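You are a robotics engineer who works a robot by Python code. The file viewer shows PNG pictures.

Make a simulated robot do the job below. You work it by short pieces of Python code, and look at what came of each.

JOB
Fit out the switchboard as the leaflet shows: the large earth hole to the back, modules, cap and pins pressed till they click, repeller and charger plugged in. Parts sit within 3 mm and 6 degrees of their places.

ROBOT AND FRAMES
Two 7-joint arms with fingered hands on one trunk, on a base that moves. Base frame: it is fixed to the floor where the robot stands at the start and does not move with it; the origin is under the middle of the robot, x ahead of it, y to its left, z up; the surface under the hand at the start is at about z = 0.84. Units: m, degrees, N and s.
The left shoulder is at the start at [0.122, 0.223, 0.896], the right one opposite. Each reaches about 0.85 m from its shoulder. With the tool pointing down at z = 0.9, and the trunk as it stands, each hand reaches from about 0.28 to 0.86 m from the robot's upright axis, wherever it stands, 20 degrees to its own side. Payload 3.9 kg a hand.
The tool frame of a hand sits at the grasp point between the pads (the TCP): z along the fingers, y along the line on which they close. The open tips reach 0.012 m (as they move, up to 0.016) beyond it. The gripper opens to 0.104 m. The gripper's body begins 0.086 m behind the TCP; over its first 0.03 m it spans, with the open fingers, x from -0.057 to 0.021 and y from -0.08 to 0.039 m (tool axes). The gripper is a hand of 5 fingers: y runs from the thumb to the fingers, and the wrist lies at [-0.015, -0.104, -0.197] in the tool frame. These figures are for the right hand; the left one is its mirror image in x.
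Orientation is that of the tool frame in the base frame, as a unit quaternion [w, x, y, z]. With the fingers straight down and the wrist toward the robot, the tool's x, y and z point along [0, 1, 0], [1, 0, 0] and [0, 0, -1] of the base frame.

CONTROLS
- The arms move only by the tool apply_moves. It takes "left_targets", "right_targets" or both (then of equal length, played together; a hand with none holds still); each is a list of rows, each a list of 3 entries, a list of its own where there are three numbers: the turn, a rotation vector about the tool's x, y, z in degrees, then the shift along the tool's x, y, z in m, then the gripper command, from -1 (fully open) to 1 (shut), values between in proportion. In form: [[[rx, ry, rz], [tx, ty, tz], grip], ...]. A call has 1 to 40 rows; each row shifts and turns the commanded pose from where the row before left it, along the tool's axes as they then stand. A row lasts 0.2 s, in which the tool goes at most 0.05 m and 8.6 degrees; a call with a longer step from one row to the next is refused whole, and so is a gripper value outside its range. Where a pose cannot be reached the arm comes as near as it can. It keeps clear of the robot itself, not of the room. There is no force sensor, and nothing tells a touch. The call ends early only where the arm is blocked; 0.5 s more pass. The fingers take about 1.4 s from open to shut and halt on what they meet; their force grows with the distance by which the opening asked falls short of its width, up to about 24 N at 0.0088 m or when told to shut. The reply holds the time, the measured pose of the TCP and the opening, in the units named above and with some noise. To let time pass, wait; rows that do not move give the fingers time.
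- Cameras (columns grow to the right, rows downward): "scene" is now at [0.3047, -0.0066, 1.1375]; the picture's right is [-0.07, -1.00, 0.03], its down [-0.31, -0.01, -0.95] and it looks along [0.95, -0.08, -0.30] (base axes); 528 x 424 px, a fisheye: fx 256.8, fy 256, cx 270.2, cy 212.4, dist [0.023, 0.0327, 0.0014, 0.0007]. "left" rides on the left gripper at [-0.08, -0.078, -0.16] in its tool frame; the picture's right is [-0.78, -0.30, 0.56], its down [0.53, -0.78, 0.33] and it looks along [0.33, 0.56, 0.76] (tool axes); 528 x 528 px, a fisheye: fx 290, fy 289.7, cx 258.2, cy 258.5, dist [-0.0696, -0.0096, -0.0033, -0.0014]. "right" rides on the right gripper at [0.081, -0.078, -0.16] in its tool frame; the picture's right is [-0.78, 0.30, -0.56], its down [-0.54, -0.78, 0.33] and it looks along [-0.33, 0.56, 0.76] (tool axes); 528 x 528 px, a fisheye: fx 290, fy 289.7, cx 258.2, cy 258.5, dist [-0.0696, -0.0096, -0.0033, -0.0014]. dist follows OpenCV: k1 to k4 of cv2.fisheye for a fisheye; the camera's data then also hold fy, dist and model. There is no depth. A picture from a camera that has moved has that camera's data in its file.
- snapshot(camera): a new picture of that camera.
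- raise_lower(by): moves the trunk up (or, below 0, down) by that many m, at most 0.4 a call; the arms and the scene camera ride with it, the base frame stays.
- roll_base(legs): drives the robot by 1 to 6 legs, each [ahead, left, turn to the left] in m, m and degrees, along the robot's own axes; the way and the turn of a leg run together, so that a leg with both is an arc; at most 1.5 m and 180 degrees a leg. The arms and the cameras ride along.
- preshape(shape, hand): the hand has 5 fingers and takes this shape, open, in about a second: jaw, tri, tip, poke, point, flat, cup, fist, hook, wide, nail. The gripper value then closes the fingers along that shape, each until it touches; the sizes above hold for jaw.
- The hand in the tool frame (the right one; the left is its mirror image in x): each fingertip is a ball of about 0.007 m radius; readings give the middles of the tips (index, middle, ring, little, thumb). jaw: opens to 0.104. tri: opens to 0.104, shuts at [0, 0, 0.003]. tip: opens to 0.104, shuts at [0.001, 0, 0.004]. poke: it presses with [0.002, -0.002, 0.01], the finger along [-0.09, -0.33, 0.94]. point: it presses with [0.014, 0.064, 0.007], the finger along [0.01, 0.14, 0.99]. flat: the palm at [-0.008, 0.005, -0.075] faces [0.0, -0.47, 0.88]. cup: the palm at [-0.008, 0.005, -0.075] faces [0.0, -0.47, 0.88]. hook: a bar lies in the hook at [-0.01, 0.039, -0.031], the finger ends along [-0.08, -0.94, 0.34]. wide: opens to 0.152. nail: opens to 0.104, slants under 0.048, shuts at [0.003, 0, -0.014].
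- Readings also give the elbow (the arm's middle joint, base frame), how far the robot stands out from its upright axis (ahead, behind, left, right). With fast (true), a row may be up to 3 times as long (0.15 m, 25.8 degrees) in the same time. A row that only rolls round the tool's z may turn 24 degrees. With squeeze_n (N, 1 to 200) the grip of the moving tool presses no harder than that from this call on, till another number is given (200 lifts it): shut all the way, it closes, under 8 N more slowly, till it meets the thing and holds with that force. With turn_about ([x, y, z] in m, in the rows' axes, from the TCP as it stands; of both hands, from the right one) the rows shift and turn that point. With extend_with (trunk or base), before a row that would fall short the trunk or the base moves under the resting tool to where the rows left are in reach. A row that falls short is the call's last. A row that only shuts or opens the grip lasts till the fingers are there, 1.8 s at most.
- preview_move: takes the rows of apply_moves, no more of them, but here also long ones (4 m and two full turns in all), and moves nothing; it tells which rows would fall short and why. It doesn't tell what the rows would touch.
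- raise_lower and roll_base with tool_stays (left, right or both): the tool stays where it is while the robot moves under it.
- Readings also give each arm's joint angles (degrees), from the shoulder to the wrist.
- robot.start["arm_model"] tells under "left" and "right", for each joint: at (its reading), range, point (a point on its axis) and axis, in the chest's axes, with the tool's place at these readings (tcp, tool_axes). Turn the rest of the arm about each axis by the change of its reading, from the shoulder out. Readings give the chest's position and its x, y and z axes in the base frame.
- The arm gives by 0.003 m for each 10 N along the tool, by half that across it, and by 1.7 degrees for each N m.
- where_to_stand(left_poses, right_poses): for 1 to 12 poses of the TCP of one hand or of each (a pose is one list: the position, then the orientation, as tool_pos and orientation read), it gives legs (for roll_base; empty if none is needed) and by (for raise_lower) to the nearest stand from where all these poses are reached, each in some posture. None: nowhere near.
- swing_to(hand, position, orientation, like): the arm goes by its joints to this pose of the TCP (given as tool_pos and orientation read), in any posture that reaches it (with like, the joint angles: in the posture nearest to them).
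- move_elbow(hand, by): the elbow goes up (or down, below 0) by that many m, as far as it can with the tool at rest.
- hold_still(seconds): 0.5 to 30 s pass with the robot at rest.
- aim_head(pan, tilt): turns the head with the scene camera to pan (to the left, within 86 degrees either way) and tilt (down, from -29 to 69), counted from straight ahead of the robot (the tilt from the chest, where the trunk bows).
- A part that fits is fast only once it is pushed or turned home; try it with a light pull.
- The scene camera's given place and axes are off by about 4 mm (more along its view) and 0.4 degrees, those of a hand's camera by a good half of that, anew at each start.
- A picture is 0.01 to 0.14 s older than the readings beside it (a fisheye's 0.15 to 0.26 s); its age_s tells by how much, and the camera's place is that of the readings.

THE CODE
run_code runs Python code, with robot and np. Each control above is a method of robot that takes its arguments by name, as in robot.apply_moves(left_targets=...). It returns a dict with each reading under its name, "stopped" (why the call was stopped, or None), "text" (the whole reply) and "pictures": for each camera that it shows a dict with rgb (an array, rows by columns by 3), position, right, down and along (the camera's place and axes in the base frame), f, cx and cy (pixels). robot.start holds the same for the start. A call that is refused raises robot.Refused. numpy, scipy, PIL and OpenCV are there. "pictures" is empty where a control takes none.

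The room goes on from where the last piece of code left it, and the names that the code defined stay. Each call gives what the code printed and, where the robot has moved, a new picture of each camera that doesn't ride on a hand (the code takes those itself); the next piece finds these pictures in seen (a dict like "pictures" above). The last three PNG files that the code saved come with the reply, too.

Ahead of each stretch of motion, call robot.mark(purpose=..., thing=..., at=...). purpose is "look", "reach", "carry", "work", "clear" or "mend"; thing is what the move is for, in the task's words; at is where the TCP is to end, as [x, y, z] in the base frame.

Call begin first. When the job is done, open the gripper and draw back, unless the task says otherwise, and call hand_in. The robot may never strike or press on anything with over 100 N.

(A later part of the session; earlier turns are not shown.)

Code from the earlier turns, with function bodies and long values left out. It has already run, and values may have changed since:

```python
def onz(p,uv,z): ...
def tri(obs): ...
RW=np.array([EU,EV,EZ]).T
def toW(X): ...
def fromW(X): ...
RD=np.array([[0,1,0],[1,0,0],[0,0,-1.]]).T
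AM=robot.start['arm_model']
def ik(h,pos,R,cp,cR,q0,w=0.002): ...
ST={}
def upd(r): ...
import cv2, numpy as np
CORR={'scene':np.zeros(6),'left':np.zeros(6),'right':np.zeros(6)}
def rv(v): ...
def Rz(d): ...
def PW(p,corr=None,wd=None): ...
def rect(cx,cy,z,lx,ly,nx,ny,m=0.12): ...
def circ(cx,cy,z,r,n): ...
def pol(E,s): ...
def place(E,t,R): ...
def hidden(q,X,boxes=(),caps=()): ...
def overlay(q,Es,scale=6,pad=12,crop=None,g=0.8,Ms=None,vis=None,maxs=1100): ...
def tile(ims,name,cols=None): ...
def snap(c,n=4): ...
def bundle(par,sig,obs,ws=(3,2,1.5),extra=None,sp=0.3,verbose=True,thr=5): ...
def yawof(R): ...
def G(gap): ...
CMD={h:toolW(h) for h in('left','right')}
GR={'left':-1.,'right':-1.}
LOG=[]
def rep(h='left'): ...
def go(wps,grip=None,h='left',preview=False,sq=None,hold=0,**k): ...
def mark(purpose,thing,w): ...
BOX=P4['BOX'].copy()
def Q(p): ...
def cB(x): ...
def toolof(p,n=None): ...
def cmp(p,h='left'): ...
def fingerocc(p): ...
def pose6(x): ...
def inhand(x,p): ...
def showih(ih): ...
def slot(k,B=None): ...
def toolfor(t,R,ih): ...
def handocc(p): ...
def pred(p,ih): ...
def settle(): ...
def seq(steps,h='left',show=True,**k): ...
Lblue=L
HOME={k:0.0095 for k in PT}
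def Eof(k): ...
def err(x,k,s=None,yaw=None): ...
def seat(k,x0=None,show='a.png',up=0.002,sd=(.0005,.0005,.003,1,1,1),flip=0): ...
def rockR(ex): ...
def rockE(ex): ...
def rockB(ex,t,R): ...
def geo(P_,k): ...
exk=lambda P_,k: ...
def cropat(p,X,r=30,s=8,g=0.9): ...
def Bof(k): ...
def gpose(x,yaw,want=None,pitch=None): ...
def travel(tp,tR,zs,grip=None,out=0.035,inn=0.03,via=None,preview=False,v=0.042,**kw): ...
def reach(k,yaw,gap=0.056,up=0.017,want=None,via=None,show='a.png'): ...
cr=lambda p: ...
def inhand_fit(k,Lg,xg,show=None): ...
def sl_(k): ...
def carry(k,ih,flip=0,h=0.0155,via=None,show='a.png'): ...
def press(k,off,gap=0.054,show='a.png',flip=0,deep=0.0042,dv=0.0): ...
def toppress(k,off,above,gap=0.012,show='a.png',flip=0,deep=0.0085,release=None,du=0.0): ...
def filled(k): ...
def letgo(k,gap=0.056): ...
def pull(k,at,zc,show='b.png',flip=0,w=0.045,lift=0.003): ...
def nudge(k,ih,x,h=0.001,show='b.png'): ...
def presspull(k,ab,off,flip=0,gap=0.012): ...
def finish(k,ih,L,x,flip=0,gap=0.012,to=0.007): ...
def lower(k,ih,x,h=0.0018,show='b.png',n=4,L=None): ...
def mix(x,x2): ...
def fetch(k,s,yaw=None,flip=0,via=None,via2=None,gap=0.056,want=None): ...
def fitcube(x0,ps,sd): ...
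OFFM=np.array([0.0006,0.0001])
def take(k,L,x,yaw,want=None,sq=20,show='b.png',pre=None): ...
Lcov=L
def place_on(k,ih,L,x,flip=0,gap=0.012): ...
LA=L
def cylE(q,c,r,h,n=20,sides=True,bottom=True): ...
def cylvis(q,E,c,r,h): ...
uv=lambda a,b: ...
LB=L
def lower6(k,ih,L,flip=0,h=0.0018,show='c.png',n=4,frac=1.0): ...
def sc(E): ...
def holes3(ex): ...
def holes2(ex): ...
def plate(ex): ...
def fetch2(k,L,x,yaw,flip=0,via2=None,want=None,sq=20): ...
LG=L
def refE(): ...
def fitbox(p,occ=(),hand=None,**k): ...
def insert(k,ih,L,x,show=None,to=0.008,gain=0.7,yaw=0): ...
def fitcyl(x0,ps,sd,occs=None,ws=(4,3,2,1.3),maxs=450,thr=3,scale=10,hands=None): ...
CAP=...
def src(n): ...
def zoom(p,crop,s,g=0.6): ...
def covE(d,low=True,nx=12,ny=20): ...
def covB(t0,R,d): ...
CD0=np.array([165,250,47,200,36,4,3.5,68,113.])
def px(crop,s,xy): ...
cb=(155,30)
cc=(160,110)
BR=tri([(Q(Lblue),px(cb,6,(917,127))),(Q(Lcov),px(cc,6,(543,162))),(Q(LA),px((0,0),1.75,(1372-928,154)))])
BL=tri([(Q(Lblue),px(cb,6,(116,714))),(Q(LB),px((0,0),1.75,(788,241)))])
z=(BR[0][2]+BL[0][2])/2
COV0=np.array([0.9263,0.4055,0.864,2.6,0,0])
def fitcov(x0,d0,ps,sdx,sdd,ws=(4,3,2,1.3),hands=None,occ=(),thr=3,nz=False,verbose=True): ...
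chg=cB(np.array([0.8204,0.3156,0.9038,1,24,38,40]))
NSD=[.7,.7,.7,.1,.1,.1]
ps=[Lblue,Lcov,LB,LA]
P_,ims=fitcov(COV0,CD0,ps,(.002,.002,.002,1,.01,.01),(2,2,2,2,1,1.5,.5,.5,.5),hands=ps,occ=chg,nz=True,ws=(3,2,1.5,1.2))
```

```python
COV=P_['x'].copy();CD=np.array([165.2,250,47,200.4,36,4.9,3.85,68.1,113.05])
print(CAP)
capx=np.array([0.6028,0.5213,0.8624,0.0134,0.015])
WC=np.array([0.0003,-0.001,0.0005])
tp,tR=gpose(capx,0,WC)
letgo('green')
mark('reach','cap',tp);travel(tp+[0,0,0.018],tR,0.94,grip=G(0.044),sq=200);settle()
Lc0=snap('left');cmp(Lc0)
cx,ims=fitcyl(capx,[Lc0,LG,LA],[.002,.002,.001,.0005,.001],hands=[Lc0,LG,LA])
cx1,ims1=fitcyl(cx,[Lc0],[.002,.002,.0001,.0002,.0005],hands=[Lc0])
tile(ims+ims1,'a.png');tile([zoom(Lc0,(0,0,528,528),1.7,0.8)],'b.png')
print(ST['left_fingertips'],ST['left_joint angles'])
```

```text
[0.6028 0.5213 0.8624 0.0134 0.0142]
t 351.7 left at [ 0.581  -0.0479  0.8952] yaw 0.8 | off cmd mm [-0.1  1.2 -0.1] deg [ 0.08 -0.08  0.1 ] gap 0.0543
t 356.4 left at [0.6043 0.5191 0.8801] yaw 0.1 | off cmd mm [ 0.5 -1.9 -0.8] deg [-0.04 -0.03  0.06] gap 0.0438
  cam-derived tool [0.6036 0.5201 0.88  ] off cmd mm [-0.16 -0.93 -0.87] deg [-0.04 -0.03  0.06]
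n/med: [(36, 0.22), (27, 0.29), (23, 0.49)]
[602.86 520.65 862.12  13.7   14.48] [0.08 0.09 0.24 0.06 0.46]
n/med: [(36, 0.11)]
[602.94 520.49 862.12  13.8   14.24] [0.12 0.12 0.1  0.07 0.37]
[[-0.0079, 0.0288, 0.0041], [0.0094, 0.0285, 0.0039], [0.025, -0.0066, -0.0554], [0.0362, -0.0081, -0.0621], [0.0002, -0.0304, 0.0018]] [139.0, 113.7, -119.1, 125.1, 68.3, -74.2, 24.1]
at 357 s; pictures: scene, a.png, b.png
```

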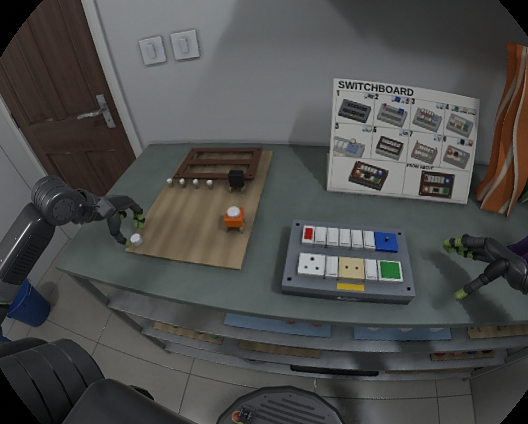

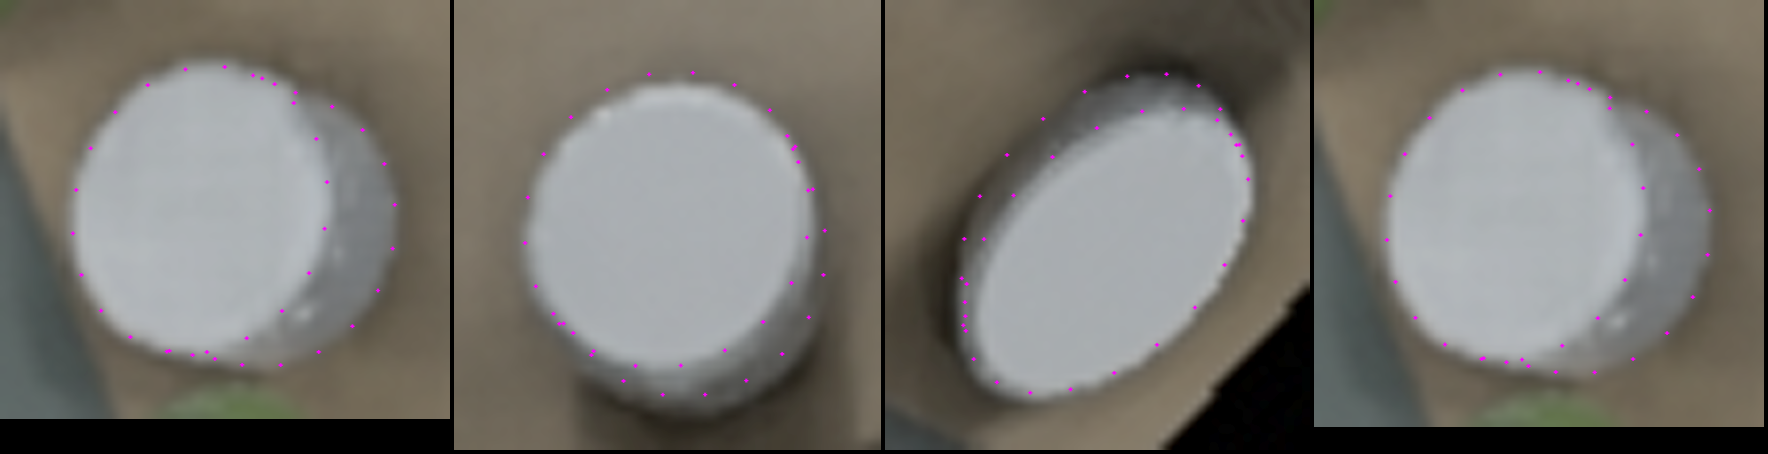

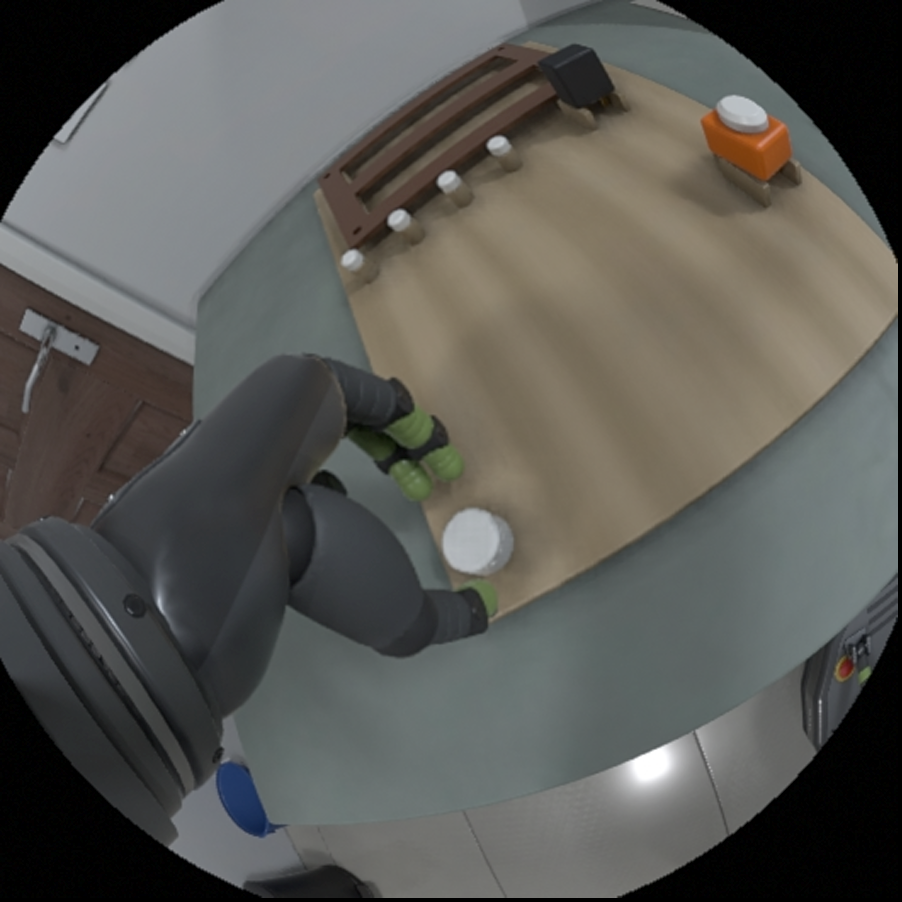

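```python
Rfree=snap('right');Sfree=snap('scene');fitbox(Rfree)
WC=np.array([0.0006,0.001,0.0003])
def goto_grip(L,tp,hy,pre=None,sq=15,n=4,offm=None,gain=0.6,close=1.0):
    a,Ra=toolof(L);d=tp-a;dy=(hy-yawof(Ra)+180)%360-180
    p,R=CMD['left'];R1=Rz(dy)@R;offm=OFFM if offm is None else offm
    d[:2]-=gain*(offm-(a-p)[:2]);d[2]-=gain*(0.0005-(a-p)[2]);print('  descent mm',np.round(d*1e3,1),round(dy,1))
    assert np.linalg.norm(d[:2])<0.006 and abs(dy)<5 and -0.045<d[2]<0,(d,dy)
    seq([(p+d,pre,n,R1),(None,None,1),(None,close,1)],show=False,squeeze_n=sq);settle();rep()
print(OFFM)
tp,tR=gpose(cx1,0,WC);goto_grip(Lc0,tp,0,sq=14)
Lc1=snap('left');cmp(Lc1)
cx2,ims1=fitcyl(cx1,[Lc1],[.002,.002,.0001,.0001,.0005],hands=[Lc1])
tile(ims1+[zoom(Lc1,(200,230,340,380),5,0.8)],'a.png');print(ST['left_fingertips'])
ihc=inhand(np.r_[cx2[:3],0,0,0],Lc1);showih(ihc)
```

```text
box in right n [-0.1   0.51  0.71 -0.12  0.07 -0.05] pts 249 med 0.18
[0.0006 0.0001]
  descent mm [ -2.2  -0.8 -18.4] -0.1
t 360.3 left at [0.6023 0.5204 0.8628] yaw -0.0 | off cmd mm [0.7 0.2 0.3] deg [-0.04 -0.03  0.03] gap 0.0206
  cam-derived tool [0.6027 0.5214 0.862 ] off cmd mm [ 1.09  1.2  -0.45] deg [-0.04  0.01  0.13]
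n/med: [(12, 0.21)]
[603.18 521.86 862.12  13.8   14.32] [0.3  0.23 0.1  0.09 0.39]
[[-0.0085, 0.0149, 0.004], [0.0095, 0.0164, 0.0027], [0.025, -0.0055, -0.0633], [0.0357, -0.0066, -0.0693], [-0.0013, -0.0196, 0.0025]]
  in hand mm [ 0.45  0.44 -0.09] rot deg [-1.51  0.04  0.07]
at 360 s; pictures: scene, a.png
```

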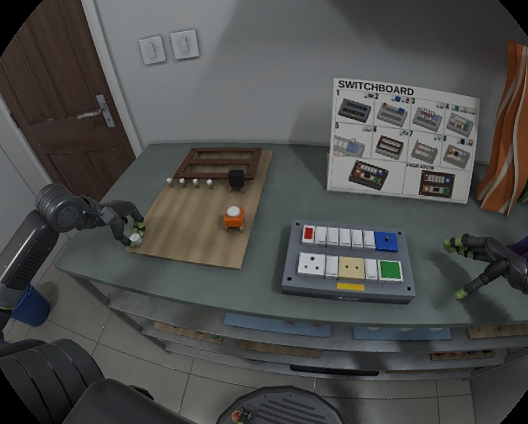

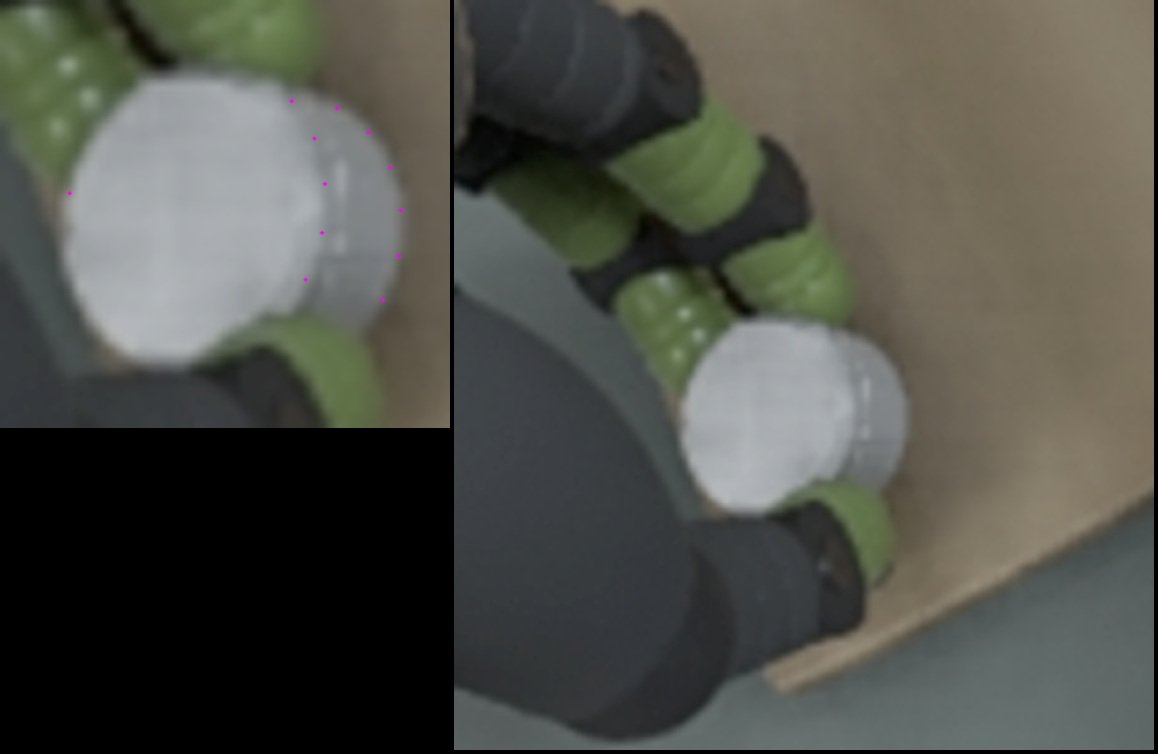

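```python
def thumbocc(p,r=0.0088):
    a,R=toolof(p);T=np.array(p['st'][p['cam']+'_fingertips']);d=np.array([0.0,-0.15,-1]);d/=np.linalg.norm(d)
    return [(a+R@(T[4]+d*s),r+s*0.1) for s in np.arange(0,0.07,0.004)]
def fitcyl2(x0,ps,sd,caps=None,occ=(),ws=(2.5,1.5,1.2),thr=3,n=28,scale=10,maxs=450,bottom=True,verbose=True,wts=None):
    obs=[]
    for i,p in enumerate(ps):
        q=Q(p);c=caps[i] if caps else []
        obs.append(((lambda P_,q=q:q),(lambda P_,q=q:cylE(q,P_['x'][:3],P_['x'][3],P_['x'][4],n=n,bottom=bottom)),(lambda P_,q,E,c=c:cylvis(q,E,P_['x'][:3],P_['x'][3],P_['x'][4])&~hidden(q,E[:,:3],list(occ),c)),0.6 if wts is None else wts[i]))
    P_,SD,Ms,rs=bundle({'x':list(x0)},{'x':list(sd)},obs,ws=ws,thr=thr,verbose=verbose)
    if verbose: print('  cyl',(P_['x']*1e3).round(2),(SD['x']*1e3).round(2))
    return P_['x'],[overlay(o[0](P_),o[1](P_),vis=[o[2](P_,o[0](P_),o[1](P_))],scale=scale,maxs=maxs,pad=8) for o in obs]
cx2,im1=fitcyl2(cx2,[Lc1],[.002,.002,.0001,.0001,.0005],caps=[thumbocc(Lc1)])
ihc=inhand(np.r_[cx2[:3],0,0,0],Lc1);showih(ihc)
s=slot('blue');print(s,HOME['blue'])
sx,im2=fitcyl2([s[0],s[1],0.899,0.003,0.0095],[Rfree],[.0003,.0003,.002,.0005,.002],n=12,scale=20,ws=(2,1.5,1.2))
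tile(im1+im2+[cropat(Rfree,s+[0,0,0.015],20,10,0.8),cropat(Sfree,s+[0,0,0.015],20,10,0.8)],'a.png')
```

```text
n/med: [(26, 0.2)]
  cyl [603.23 521.76 862.12  13.79  14.28] [0.17 0.16 0.1  0.08 0.35]
  in hand mm [ 0.35  0.49 -0.09] rot deg [-1.51  0.04  0.07]
[ 0.6531 -0.0478  0.8793] 0.0095
n/med: [(24, 0.09)]
  cyl [653.1  -47.82 898.9    2.64   8.77] [0.21 0.26 0.3  0.16 0.43]
at 360 s; pictures: a.png
```

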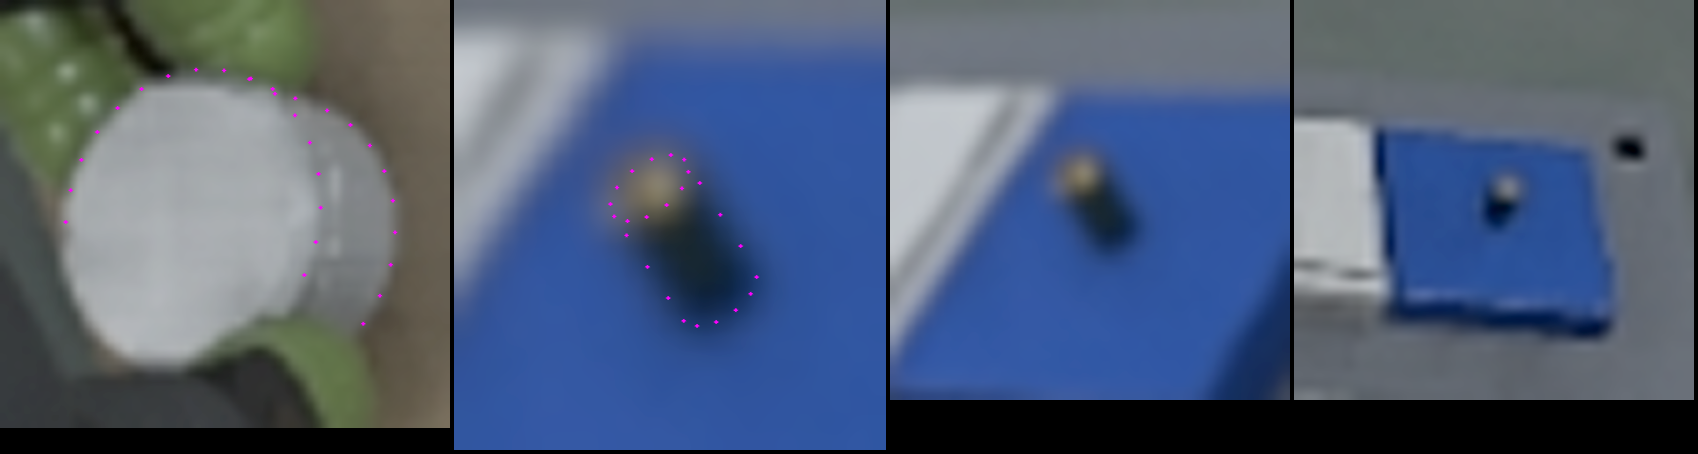

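```python
SH=slot('blue');CAPH=0.015;CAPR=0.0138;ZSH=0.8993
tp,tR=toolfor(np.array([SH[0],SH[1],ZSH+CAPH+0.012]),Rz(0),ihc)
mark('carry','cap',tp-[0,0,0.02]);travel(tp,tR,0.955,inn=0.02,v=0.04);settle()
def capB(x): return [(x[:3]-[0,0,CAPH/2],Rz(a),np.array([CAPR*0.95,CAPR*0.6,CAPH/2])) for a in (0,45,90,135)]
def capcheck(ih,show='a.png',sdz=.0005,x0=None,sdxy=.0007):
    L=snap('left');Rr=snap('right');x=pred(L,ih) if x0 is None else x0;oc=capB(x)
    fitbox(L,oc,L,verbose=False);fitbox(Rr,oc,L,verbose=False);cmp(L)
    if x0 is None:
        x=pred(L,ih);print('  from hand: err mm',np.round((x[:2]-SH[:2])*1e3,2),'bottom above shaft top %.1f'%((x[2]-CAPH-ZSH)*1e3),'tilt',x[4:].round(1))
    x2,ims=fitcyl2([*x[:3],CAPR,0.0143],[L,Rr],[sdxy,sdxy,sdz,.0001,.0002],caps=[thumbocc(L),fingerocc(L)],verbose=False,ws=(2.5,1.5,1.2) if sdz<.001 else (4,2.5,1.5,1.2))
    print('  fit: err mm',np.round((x2[:2]-SH[:2])*1e3,2),'bottom above shaft top %.1f'%((x2[2]-CAPH-ZSH)*1e3),'above module %.1f'%((x2[2]-CAPH-BOX[2]-0.01)*1e3))
    tile(ims+[cropat(L,x[:3]-[0,0,0.012],40,6),cropat(Rr,x[:3]-[0,0,0.012],30,8)],show);return L,Rr,x,x2
L,Rr,x,x2=capcheck(ihc)
```

```text
t 365.4 left at [ 0.6558 -0.047   0.9244] yaw 0.1 | off cmd mm [ 3.2  1.2 -1.8] deg [ 0.01 -0.04 -0.01] gap 0.0001
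  cam-derived tool [ 0.6552 -0.0474  0.9256] off cmd mm [ 2.61  0.78 -0.65] deg [ 0.05 -0.02 -0.02]
  from hand: err mm [2.61 0.78] bottom above shaft top 11.4 tilt [ 0.1 -0. ]
  fit: err mm [2.32 0.88] bottom above shaft top 11.4 above module 21.5
at 367 s; pictures: scene, a.png
```

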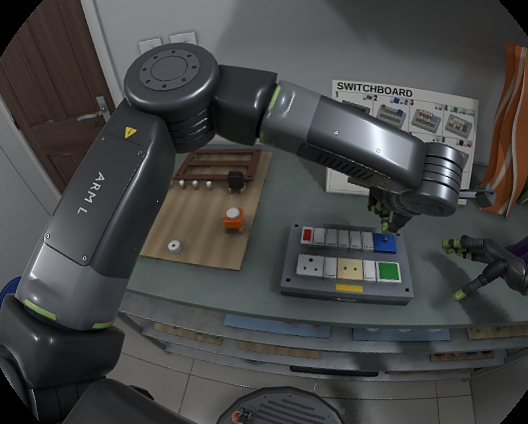

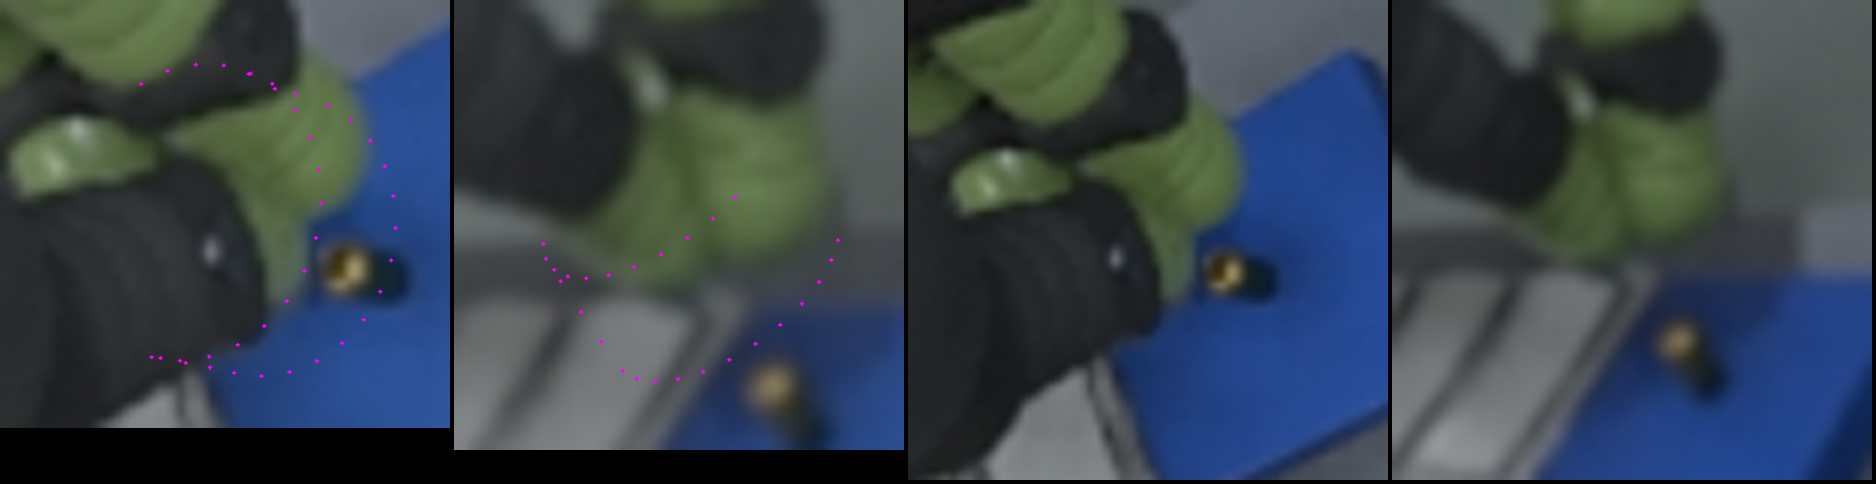

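```python
S=snap('scene',8);L=snap('left');Rr=snap('right')
X=onz(Q(S),np.array([174.,245.]),0.862);print(X)
tile([zoom(S,(150,222,200,268),16,0.9),zoom(Sfree,(110,215,160,261),16,0.9)],'a.png')
tile([zoom(L,(0,0,528,528),1.7,0.8),zoom(Rr,(0,0,528,528),1.7,0.8)],'b.png')
print(LOG[-2] if isinstance(LOG[-2],str) else type(LOG[-2]))
for l in LOG[-3:]: print(str(l)[:1500]);print()
```

```text
[0.6044 0.4055 0.862 ]
time_s: 359.8
left_tool_pos: [0.7195, 0.3405, 0.8628]
left_orientation: [-0.01, 0.796, 0.605, -0.008]
left_finger_gap: 0.0206
left_shape: tri
left_fingertips: [[-0.0085, 0.0149, 0.004], [0.0095, 0.0164, 0.0027], [0.0242, -0.0076, -0.0597], [0.0357, -0.0069, -0.0657], [-0.0013, -0.0196, 0.0025]]
left_joint angles: [139.0, 115.1, -121.7, 125.2, 66.3, -72.0, 23.8]
left_elbow: [0.3887, 0.5509, 0.9874]
right_tool_pos: [0.5179, -0.3326, 0.9001]
right_orientation: [-0.243, 0.718, 0.542, 0.363]
right_finger_gap: 0.1039
right_shape: jaw
right_fingertips: [[0.0068, 0.0572, 0.0028], [-0.0111, 0.0588, 0.004], [-0.0281, 0.059, 0.0], [-0.0435, 0.0569, -0.019], [0.0007, -0.0592, 0.0024]]
right_joint angles: [86.5, 81.5, -91.7, 114.9, -53.1, 24.8, -167.6]
right_elbow: [0.0685, -0.4842, 1.0658]
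left joints allow a turn about the tool's z of: [200.0, -130.0]
trunk travel left (down, up): [-0.2, 0.191]
robot x, y, heading: [0.1923, 0.0559, -25.2]
stands out: [0.537, 0.416, 0.593, 0.61]
chest position: [0.2047, 0.0543, 1.0825]
chest axes: [[0.8969, -0.4224, -0.1311], [0.426, 0.9047, -0.0003], [0.1187, -0.0556, 0.9914]]
head pan, tilt: [20.0, 38.0]
time_s: 356.4
left_tool_pos: [0.721, 0.3387, 0.8801]
left_orientation: [-0.01, 0.796, 0.606, -0.008]
left_finger_gap: 0.0438
left_shape: tri
left_fingertips: [[-0.0079, 0.0288, 0.0041], [0.0094, 0.0285, 0.0039], [0.025, -0.0066, -0.0554], [0.0362, -0.0081, -0.0621], [0.0002, -0.0304, 0.0018]]
left_joint angles: [139.0, 113.7, -119.2, 125.1, 68.3, -74.2, 24.1]
left_elbow: [0.3924, 0.5501, 0.9941]
right_tool_pos: [0.5179, -0.3326, 0.9001]
right_orientation: [-0.243, 0.718, 0.542, 0.363]
right_finger_gap: 0.1039
right_shape: jaw
right_fingertips: [[0.0068, 0.0572, 0.0028], [-0.0111, 0.0588, 0.004], [-0.0281, 0.059, 0.0], [-0.0435, 0.0569, -0.019], [0.0007, -0.0592, 0.0024]]
right_joint angles: [86.3, 81.4, -91.7, 114.8, -53.0, 24.7, -167.8]
right_elbow: [0.0685, -0.4842, 1.0658]
left joints allow a turn about the tool's z of: [200.0, -130.0]
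trunk travel left (down, up): [-0.2, 0.191]
robot x, y, heading: [0.1923, 0.0559, -25.2]
stands out: [0.537, 0.415, 0.596, 0.61]
chest position: [0.2029, 0.0544, 1.0826]
chest axes: [[0.897, -0.4224, -0.1302], [0.426, 0.9047, -0.0003], [0.1179, -0.0552, 0.9915]]
head pan, tilt: [20.0, 38.0]

time_s: 359.8
left_tool_pos: [0.7195, 0.3405, 0.8628]
left_orientation: [-0.01, 0.796, 0.605, -0.008]
left_finger_gap: 0.0206
left_shape: tri
left_fingertips: [[-0.0085, 0.0149, 0.004], [0.0095, 0.0164, 0.0027], [0.0242, -0.0076, -0.0597], [0.0357, -0.0069, -0.0657], [-0.0013, -0.0196, 0.0025]]
left_joint angles: [139.0, 115.1, -121.7, 125.2, 66.3, -72.0, 23.8]
left_elbow: [0.3887, 0.5509, 0.9874]
right_tool_pos: [0.5179, -0.3326, 0.9001]
right_orientation: [-0.243, 0.718, 0.542, 0.363]
right_finger_gap: 0.1039
right_shape: jaw
right_fingertips: [[0.0068, 0.0572, 0.0028], [-0.0111, 0.0588, 0.004], [-0.0281, 0.059, 0.0], [-0.0435, 0.0569, -0.019], [0.0007, -0.0592, 0.0024]]
right_joint angles: [86.5, 81.5, -91.7, 114.9, -53.1, 24.8, -167.6]
right_elbow: [0.0685, -0.4842, 1.0658]
left joints allow a turn about the tool's z of: [200.0, -130.0]
trunk travel left (down, up): [-0.2, 0.191]
robot x, y, heading: [0.1923, 0.0559, -25.2]
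stands out: [0.537, 0.416, 0.593, 0.61]
chest position: [0.2047, 0.0543, 1.0825]
chest axes: [[0.8969, -0.4224, -0.1311], [0.426, 0.9047, -0.0003], [0.1187, -0.0556, 0.9914]]
head pan, tilt: [20.0, 38.0]

time_s: 365.4
left_tool_pos: [0.6194, -0.2205, 0.9244]
left_orientation: [-0.01, 0.796, 0.606, -0.008]
left_finger_gap: 0.0001
left_shape: tri
left_fingertips: [[-0.0093, 0.0031, 0.0042], [0.0073, 0.0031, 0.0031], [0.0256, -0.0049, -0.0652], [0.0367, -0.0057, -0.0706], [0.0005, -0.0021, 0.0022]]
left_joint angles: [121.8, 1.8, -109.0, 93.5, 78.1, -77.4, 103.4]
left_elbow: [0.6002, 0.1036, 1.2105]
right_tool_pos: [0.5176, -0.3343, 0.8995]
right_orientation: [-0.244, 0.717, 0.542, 0.364]
right_finger_gap: 0.1039
right_shape: jaw
right_fingertips: [[0.0068, 0.0572, 0.0028], [-0.0111, 0.0588, 0.004], [-0.0281, 0.059, 0.0], [-0.0435, 0.0569, -0.019], [0.0007, -0.0592, 0.0024]]
right_joint angles: [86.0, 81.2, -92.0, 114.7, -53.1, 24.4, -168.0]
right_elbow: [0.0712, -0.4813, 1.0673]
left joints allow a turn about the tool's z of: [170.0, -80.0]
trunk travel left (down, up): [-0.2, 0.191]
robot x, y, heading: [0.1923, 0.0559, -25.2]
stands out: [0.544, 0.414, 0.283, 0.612]
chest position: [0.2027, 0.0518, 1.0864]
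chest axes: [[0.8973, -0.4222, -0.1287], [0.426, 0.9047, 0.0021], [0.1156, -0.0567, 0.9917]]
head pan, tilt: [20.0, 38.0]
at 371 s; pictures: a.png, b.png
```

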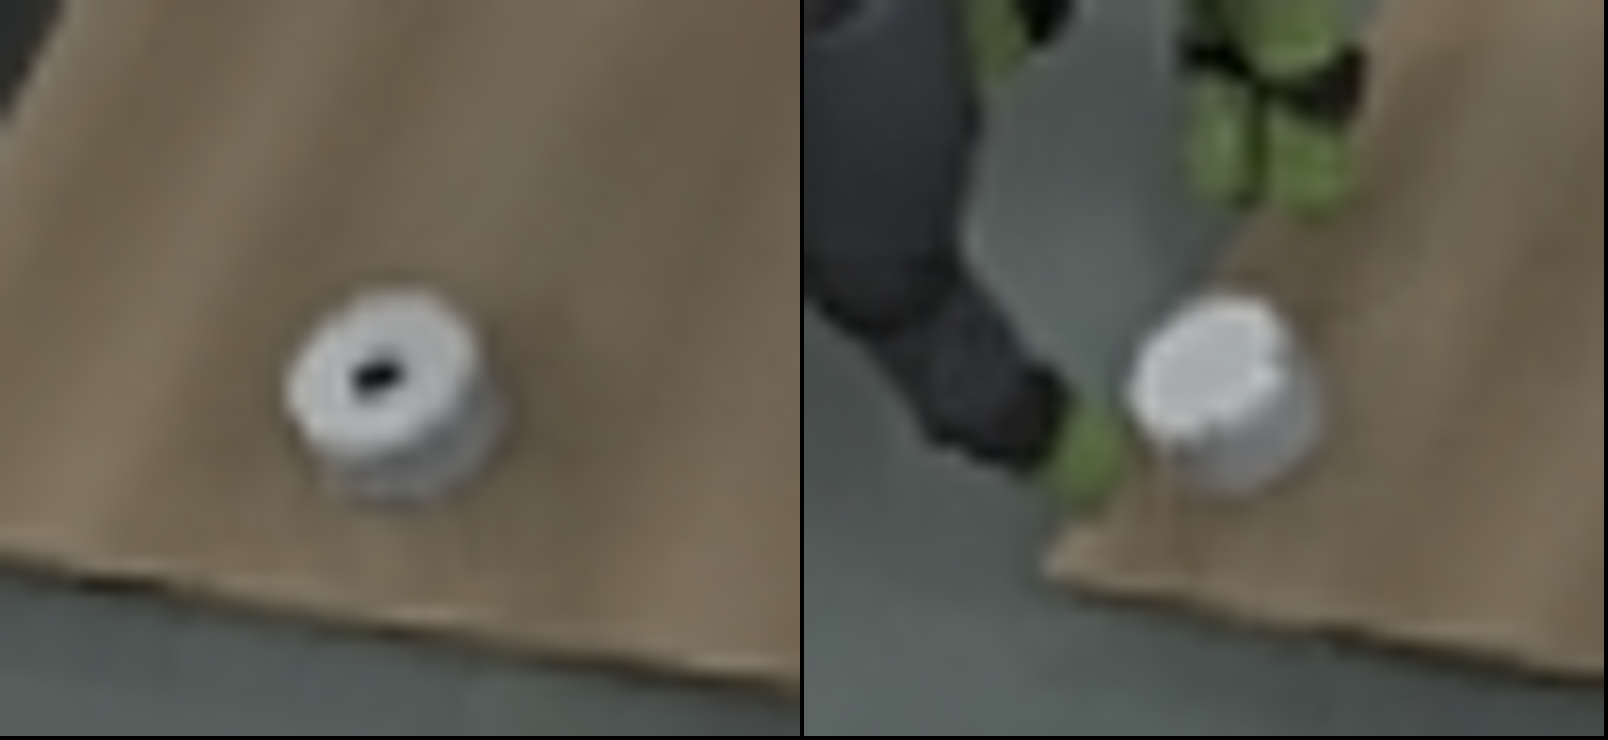

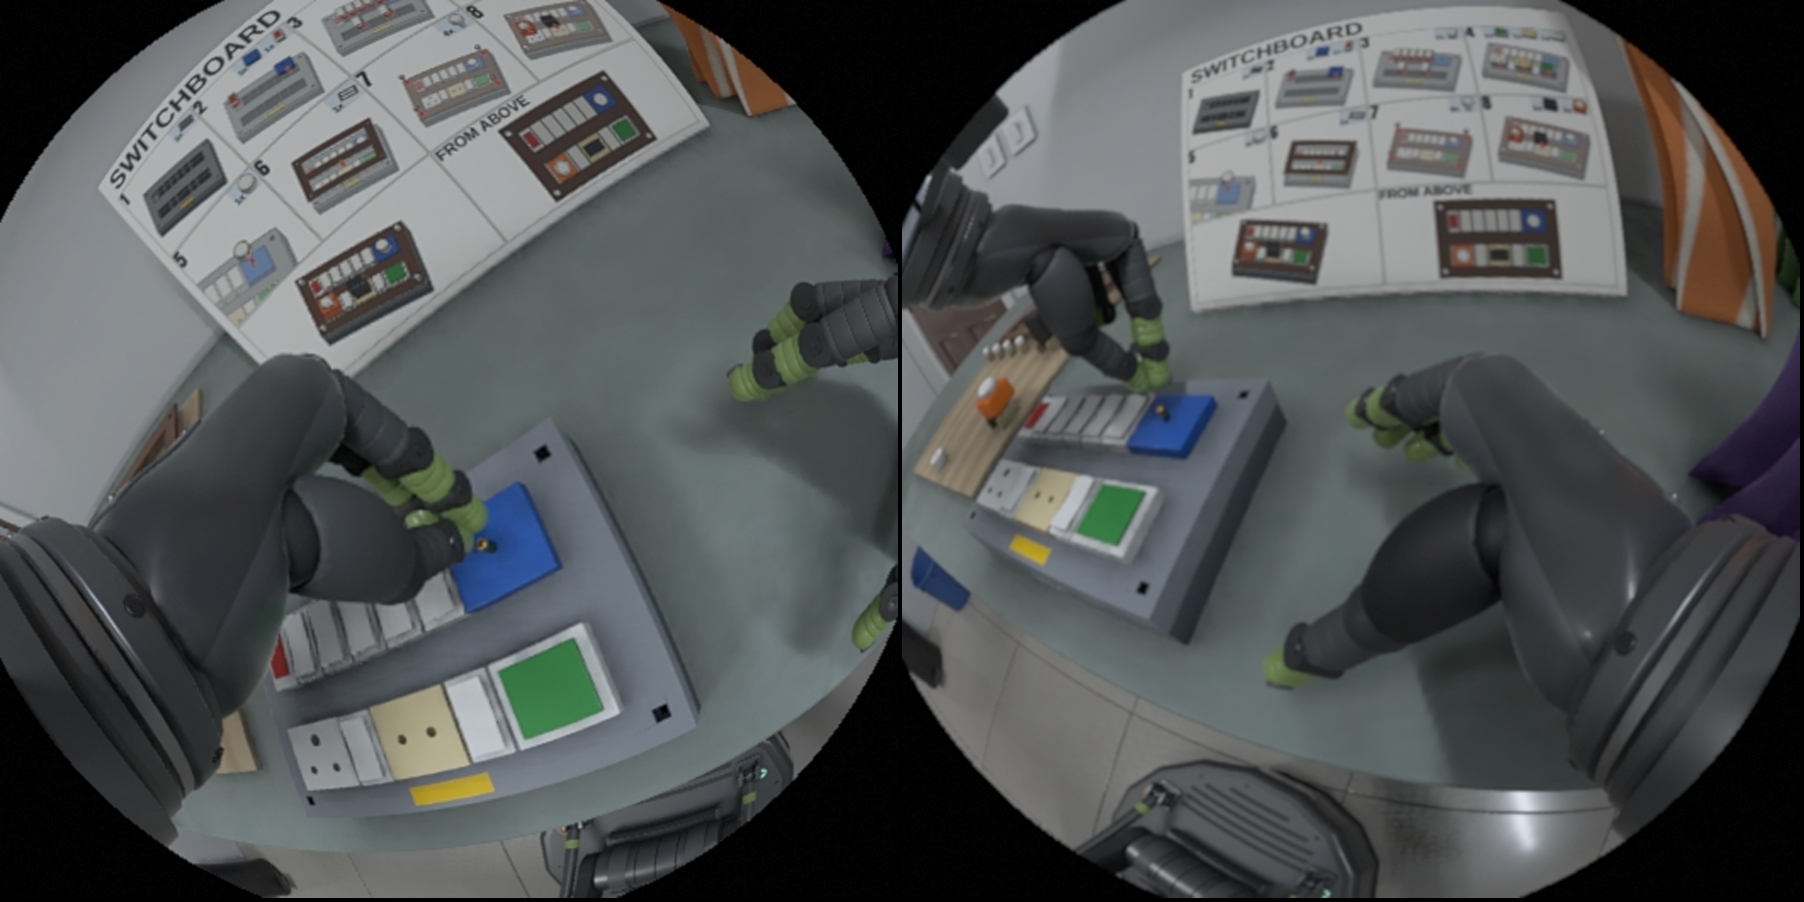

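```python
import re
def parse(l):
    d={}
    for ln in l.split('\n'):
        if ':' in ln:
            k,v=ln.split(':',1)
            try: d[k]=eval(v)
            except: d[k]=v.strip()
    return d
seenk=set()
for l in LOG:
    d=parse(l)
    if 'left_fingertips' not in d: continue
    key=(d['left_shape'],round(d['left_finger_gap']*500))
    if key in seenk: continue
    seenk.add(key);T=np.array(d['left_fingertips'])*1e3
    print(d['time_s'],d['left_shape'],d['left_finger_gap'],T[0],T[1],T[4], T[2] if d['left_shape']=='tip' else '')
print([ (n,globals()[n]['st']['left_shape'],globals()[n]['st']['time_s']) for n in ['Rc','Rd','Re','R9','R8'] if 'st' in globals()[n]])
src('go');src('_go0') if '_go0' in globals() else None
```

```text
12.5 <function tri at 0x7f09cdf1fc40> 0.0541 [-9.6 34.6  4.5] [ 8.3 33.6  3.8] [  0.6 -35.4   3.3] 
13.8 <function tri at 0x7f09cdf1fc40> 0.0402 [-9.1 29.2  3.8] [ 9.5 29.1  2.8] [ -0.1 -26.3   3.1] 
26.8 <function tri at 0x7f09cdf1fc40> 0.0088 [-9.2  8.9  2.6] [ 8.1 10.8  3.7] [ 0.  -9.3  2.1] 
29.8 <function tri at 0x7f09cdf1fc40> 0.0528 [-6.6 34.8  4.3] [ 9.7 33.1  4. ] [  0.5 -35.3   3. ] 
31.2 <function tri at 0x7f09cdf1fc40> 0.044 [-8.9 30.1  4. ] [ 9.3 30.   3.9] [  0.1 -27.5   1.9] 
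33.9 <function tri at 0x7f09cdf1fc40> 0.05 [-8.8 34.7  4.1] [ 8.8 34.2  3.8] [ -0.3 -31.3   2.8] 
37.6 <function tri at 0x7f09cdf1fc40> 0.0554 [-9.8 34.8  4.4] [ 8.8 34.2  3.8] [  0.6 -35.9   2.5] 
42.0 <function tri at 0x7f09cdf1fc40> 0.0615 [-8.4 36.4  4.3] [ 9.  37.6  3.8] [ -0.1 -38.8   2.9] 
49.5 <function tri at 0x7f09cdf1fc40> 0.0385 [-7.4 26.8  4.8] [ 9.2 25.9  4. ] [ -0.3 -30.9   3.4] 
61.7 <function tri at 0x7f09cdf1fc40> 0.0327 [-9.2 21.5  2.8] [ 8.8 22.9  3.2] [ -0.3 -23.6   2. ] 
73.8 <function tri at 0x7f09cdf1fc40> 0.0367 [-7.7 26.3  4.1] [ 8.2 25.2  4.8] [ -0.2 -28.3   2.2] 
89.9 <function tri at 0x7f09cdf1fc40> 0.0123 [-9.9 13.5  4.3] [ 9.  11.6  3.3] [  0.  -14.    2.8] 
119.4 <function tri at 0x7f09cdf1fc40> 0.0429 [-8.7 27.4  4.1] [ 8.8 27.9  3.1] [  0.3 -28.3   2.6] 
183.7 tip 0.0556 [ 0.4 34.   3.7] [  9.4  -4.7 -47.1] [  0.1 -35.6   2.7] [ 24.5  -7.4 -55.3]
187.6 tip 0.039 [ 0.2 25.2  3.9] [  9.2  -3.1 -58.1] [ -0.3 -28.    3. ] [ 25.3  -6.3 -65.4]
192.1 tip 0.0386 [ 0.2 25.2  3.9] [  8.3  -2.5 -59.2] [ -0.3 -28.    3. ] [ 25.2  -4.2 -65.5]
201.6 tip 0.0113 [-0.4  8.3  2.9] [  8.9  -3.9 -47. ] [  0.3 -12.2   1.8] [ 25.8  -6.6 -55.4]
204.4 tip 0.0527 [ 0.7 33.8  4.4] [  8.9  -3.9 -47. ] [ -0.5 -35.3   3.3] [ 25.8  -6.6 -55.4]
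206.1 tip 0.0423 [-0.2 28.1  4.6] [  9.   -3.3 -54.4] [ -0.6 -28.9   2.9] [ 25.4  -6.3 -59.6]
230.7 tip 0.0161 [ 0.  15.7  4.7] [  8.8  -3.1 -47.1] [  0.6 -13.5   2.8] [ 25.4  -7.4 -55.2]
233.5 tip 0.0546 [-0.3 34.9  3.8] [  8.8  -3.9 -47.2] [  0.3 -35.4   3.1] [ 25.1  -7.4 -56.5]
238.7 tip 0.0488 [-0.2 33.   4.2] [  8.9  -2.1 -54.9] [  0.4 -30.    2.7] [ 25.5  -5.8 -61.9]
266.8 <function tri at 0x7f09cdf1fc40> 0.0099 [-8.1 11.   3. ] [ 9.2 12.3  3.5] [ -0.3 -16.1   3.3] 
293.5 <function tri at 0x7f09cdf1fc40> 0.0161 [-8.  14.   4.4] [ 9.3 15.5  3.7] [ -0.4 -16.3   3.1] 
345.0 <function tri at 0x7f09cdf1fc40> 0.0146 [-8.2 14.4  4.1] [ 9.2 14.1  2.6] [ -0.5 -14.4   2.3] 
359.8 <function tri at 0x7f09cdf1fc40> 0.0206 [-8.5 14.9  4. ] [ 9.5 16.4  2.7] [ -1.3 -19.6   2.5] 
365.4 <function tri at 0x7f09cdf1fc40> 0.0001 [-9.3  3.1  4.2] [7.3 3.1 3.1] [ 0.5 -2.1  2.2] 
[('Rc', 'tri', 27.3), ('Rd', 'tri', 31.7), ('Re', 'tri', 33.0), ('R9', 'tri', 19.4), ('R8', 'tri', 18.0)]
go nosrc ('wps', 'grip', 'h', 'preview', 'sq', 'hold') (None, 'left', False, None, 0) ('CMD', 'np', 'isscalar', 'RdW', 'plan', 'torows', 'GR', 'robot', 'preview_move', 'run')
at 371 s; pictures: none, as the robot has not moved
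```

```python
def Rt(yaw,tilt,pitch=0.0):
    """tilt>0: wrist leans to the hand's little-finger side (left); <0: to the camera's side"""
    return Rz(yaw)@rv(np.radians([-tilt,0,0]))@rv(np.radians([0,pitch,0]))@RD
print(Rt(0,-50)[:,2],Rt(0,48)[:,2])
C0=np.array([0.6044,0.4055,0.8571])
for yaw in (0,-20,-40,20):
    R1=Rt(yaw,-52);R2=Rt(yaw,48);p,R=CMD['left']
    t=go([(p+[0,0,0.05],R),(C0+[0,0,0.06],R1),(C0,R1)],preview=True);print(yaw,t[:200])
    ax=R1[:,1]
    for th in (-52,-25,0,25,48):
        q0=np.array([139.0,113.7,-119.1,125.1,68.3,-74.2,24.1])
        r=ik('left',fromW(C0),RW@Rt(yaw,th),np.array(ST['chest position']),np.array(ST['chest axes']).T,q0)
        print('   ',th,r[0].round(0),round(r[1],2),toW(r[2]).round(3))
    print('   cam',C0+R1@np.array([-0.08,-0.078,-0.16]))
print(AM['left']['range'])
print('table edge',onz(Q(Sfree),np.array([[60.,270],[170,303],[270,320]]),0.84),'mat',onz(Q(Sfree),np.array([[125.,251],[241,268]]),0.847))
tile([zoom(S,(360,140,528,250),6,0.7),zoom(Sfree,(20,165,160,260),6,0.7)],'a.png')
```

```text
[ 0.      0.766  -0.6428] [ 0.     -0.7431 -0.6691]
0 every row is in reach
left fingertips at the last pose, as now bent (base frame): [[0.694, 0.226, 0.847], [0.696, 0.236, 0.861], [0.677, 0.196, 0.916], [0.677, 0.2, 0.929], [0.69, 0.232, 0.856]]
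    -52 [ 114.   52. -132.  137.   39. -112.   78.] 0.0 [0.503 0.528 1.131]
    -25 [  98.   79. -102.  141.   40.  -93.   66.] 0.0 [0.391 0.616 1.081]
    0 [ 83.  96. -83. 137.  54. -63.  61.] 0.0 [0.297 0.643 1.089]
    25 [ 104.  107. -107.  128.   79.  -40.   42.] 0.01 [0.235 0.644 1.068]
    48 [ 112.  111. -121.  118.  123.  -31.    6.] 0.0 [0.216 0.641 1.047]
   cam [0.5264 0.2302 0.8926]
-20 left hand would fall short: row 12, 13, 14 (row 12: joint 4 at its end (1 is at the shoulder); short by 0.021 m and 2.0 degrees; the last pose is in reach with the trunk moved by 0.05 m; with extend_w
    -52 [ 100.   68. -120.  144.   16. -104.   53.] 8.86 [0.445 0.585 1.081]
    -25 [ 41.  89. -45. 143.  38. -74.  44.] 0.0 [0.332 0.636 1.077]
    0 [ 103.  100. -102.  132.   69.  -53.   29.] 0.01 [0.276 0.645 1.075]
    25 [  97.  102. -100.  118.  109.  -42.    2.] 0.0 [0.263 0.645 1.079]
    48 [  94.   99. -107.  104.  149.  -46.  -24.] 0.01 [0.28  0.644 1.079]
   cam [0.4711 0.2674 0.8926]
-40 left hand would fall short: row 11, 12, 13, 14 (row 11: joint 4 at its end (1 is at the shoulder); short by 0.039 m and 6.0 degrees; the last pose is in reach with the trunk moved by 0.05 m; with exte
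    -52 [ 103.   87. -123.  144.    6.  -70.   32.] 29.77 [0.345 0.633 1.076]
    -25 [ 103.   99. -105.  141.   48.  -54.   17.] 0.01 [0.279 0.644 1.075]
    0 [ 92.  99. -91. 125.  90. -47.  -5.] 0.01 [0.279 0.644 1.086]
    25 [ 86.  95. -89. 107. 127. -54. -25.] 0.0 [0.304 0.642 1.084]
    48 [ 64.  88. -74.  90. 151. -66. -35.] 0.0 [0.339 0.634 1.07 ]
   cam [0.4319 0.3213 0.8926]
20 every row is in reach
left fingertips at the last pose, as now bent (base frame): [[0.695, 0.227, 0.847], [0.694, 0.237, 0.861], [0.689, 0.193, 0.917], [0.688, 0.197, 0.929], [0.689, 0.231, 0.856]]
    -52 [ 121.   40. -138.  125.   63. -110.   94.] 0.0 [0.53  0.473 1.173]
    -25 [ 110.   68. -114.  135.   50. -104.   87.] 0.0 [0.441 0.587 1.106]
    0 [ 57.  89. -56. 140.  48. -81.  85.] 0.0 [0.334 0.636 1.077]
    25 [ 112.  108. -115.  138.   51.  -51.   80.] 0.0 [0.232 0.643 1.053]
    48 [  95.  114. -112.  131.   58.  -14.   80.] 0.01 [0.195 0.64  1.08 ]
   cam [0.5911 0.2141 0.8926]
[[-66.0, 170.0], [-23.0, 147.0], [-147.0, 147.0], [2.0, 144.0], [-164.0, 164.0], [-115.0, 115.0], [-172.0, 172.0]]
table edge [[0.4727 0.7229 0.84  ]
 [0.4735 0.3678 0.84  ]
 [0.479  0.1646 0.84  ]] mat [[0.5694 0.5401 0.847 ]
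 [0.5782 0.2429 0.847 ]]
at 377 s; pictures: scene, a.png
```

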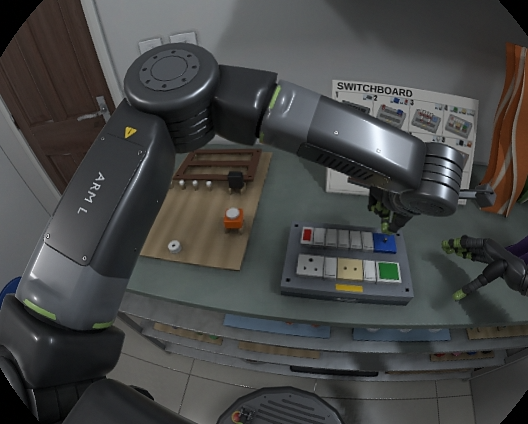

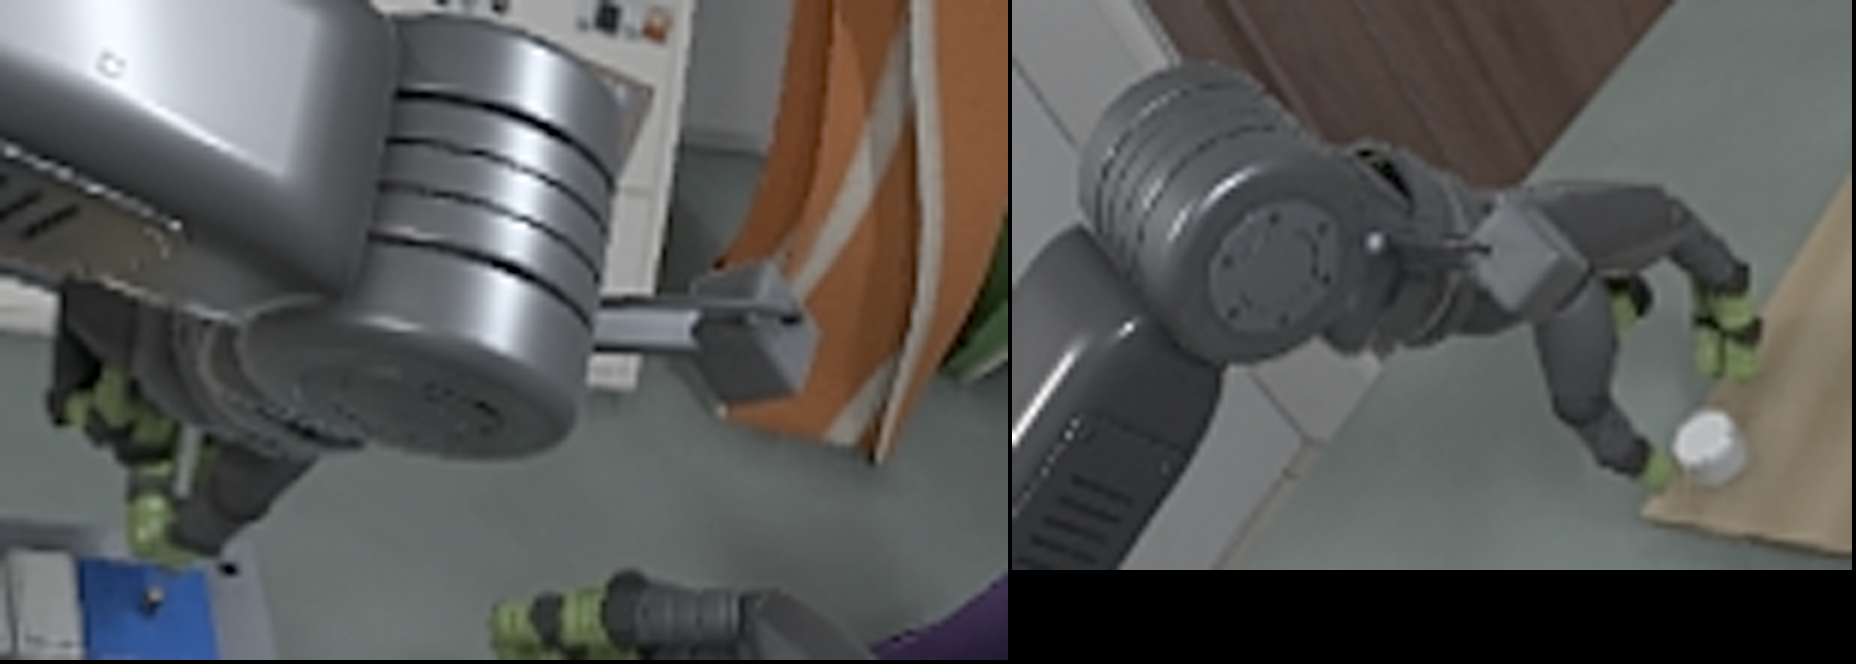

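```python
b0,_=fitcyl2([0.6029,0.5205,0.8621,0.0138,0.0145],[Sfree],[.003,.003,.00001,.0003,.0005],ws=(3,2,1.3),n=16)
b1,ims=fitcyl2([0.6044,0.4055,0.8621,0.0138,0.0145],[S],[.003,.003,.00001,.0003,.0005],ws=(3,2,1.3),n=16)
C0=np.array([*(b1[:2]-b0[:2]+[0.6029,0.5205]),0.8571]);print(C0)
PP=np.array([0,0,0.0035]);YF=4
def tcp_for(C,R): return np.array(C)-R@PP
R1=Rt(YF,-50)
mark('mend','cap',tcp_for(C0,R1))
upd(robot.preshape(shape='tip',hand='left'));GR['left']=-1
travel(tcp_for(C0+[0,0,0.026],R1),R1,0.965,grip=G(0.046),sq=200,inn=0.03);settle()
Lf0=snap('left');Sf0=snap('scene');cmp(Lf0)
f0,ims=fitcyl2([*C0[:2],0.8621,0.0138,0.0145],[Lf0],[.003,.003,.0004,.0001,.0004],caps=[thumbocc(Lf0)],ws=(4,2.5,1.5,1.2))
tile(ims+[zoom(Lf0,(0,0,528,528),1.7,0.8)],'a.png');print(ST['left_joint angles'],ST['left_fingertips'])
```

```text
n/med: [(28, 0.15)]
  cyl [603.8  521.3  862.1   13.55  14.4 ] [0.44 0.52 0.01 0.22 0.45]
n/med: [(30, 0.13)]
  cyl [605.06 407.74 862.1   13.67  14.29] [0.42 0.41 0.01 0.2  0.47]
[0.6042 0.4069 0.8571]
t 382.5 left at [0.608  0.4047 0.8867] yaw 3.7 | off cmd mm [3.6 0.4 1.4] deg [ 0.18 -0.22 -0.26] gap 0.045
  cam-derived tool [0.6073 0.4047 0.8875] off cmd mm [2.93 0.41 2.2 ] deg [ 0.27 -0.18 -0.19]
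n/med: [(40, 0.21)]
  cyl [604.26 410.85 862.42  13.82  14.72] [0.34 0.93 0.33 0.08 0.23]
[133.9, 42.4, -145.7, 137.8, 54.8, -102.5, 87.1] [[0.0002, 0.0301, 0.0037], [0.0092, -0.0034, -0.0471], [0.0252, -0.0071, -0.0549], [0.0362, -0.0067, -0.0609], [0.0, -0.0309, 0.0031]]
at 383 s; pictures: scene, a.png
```

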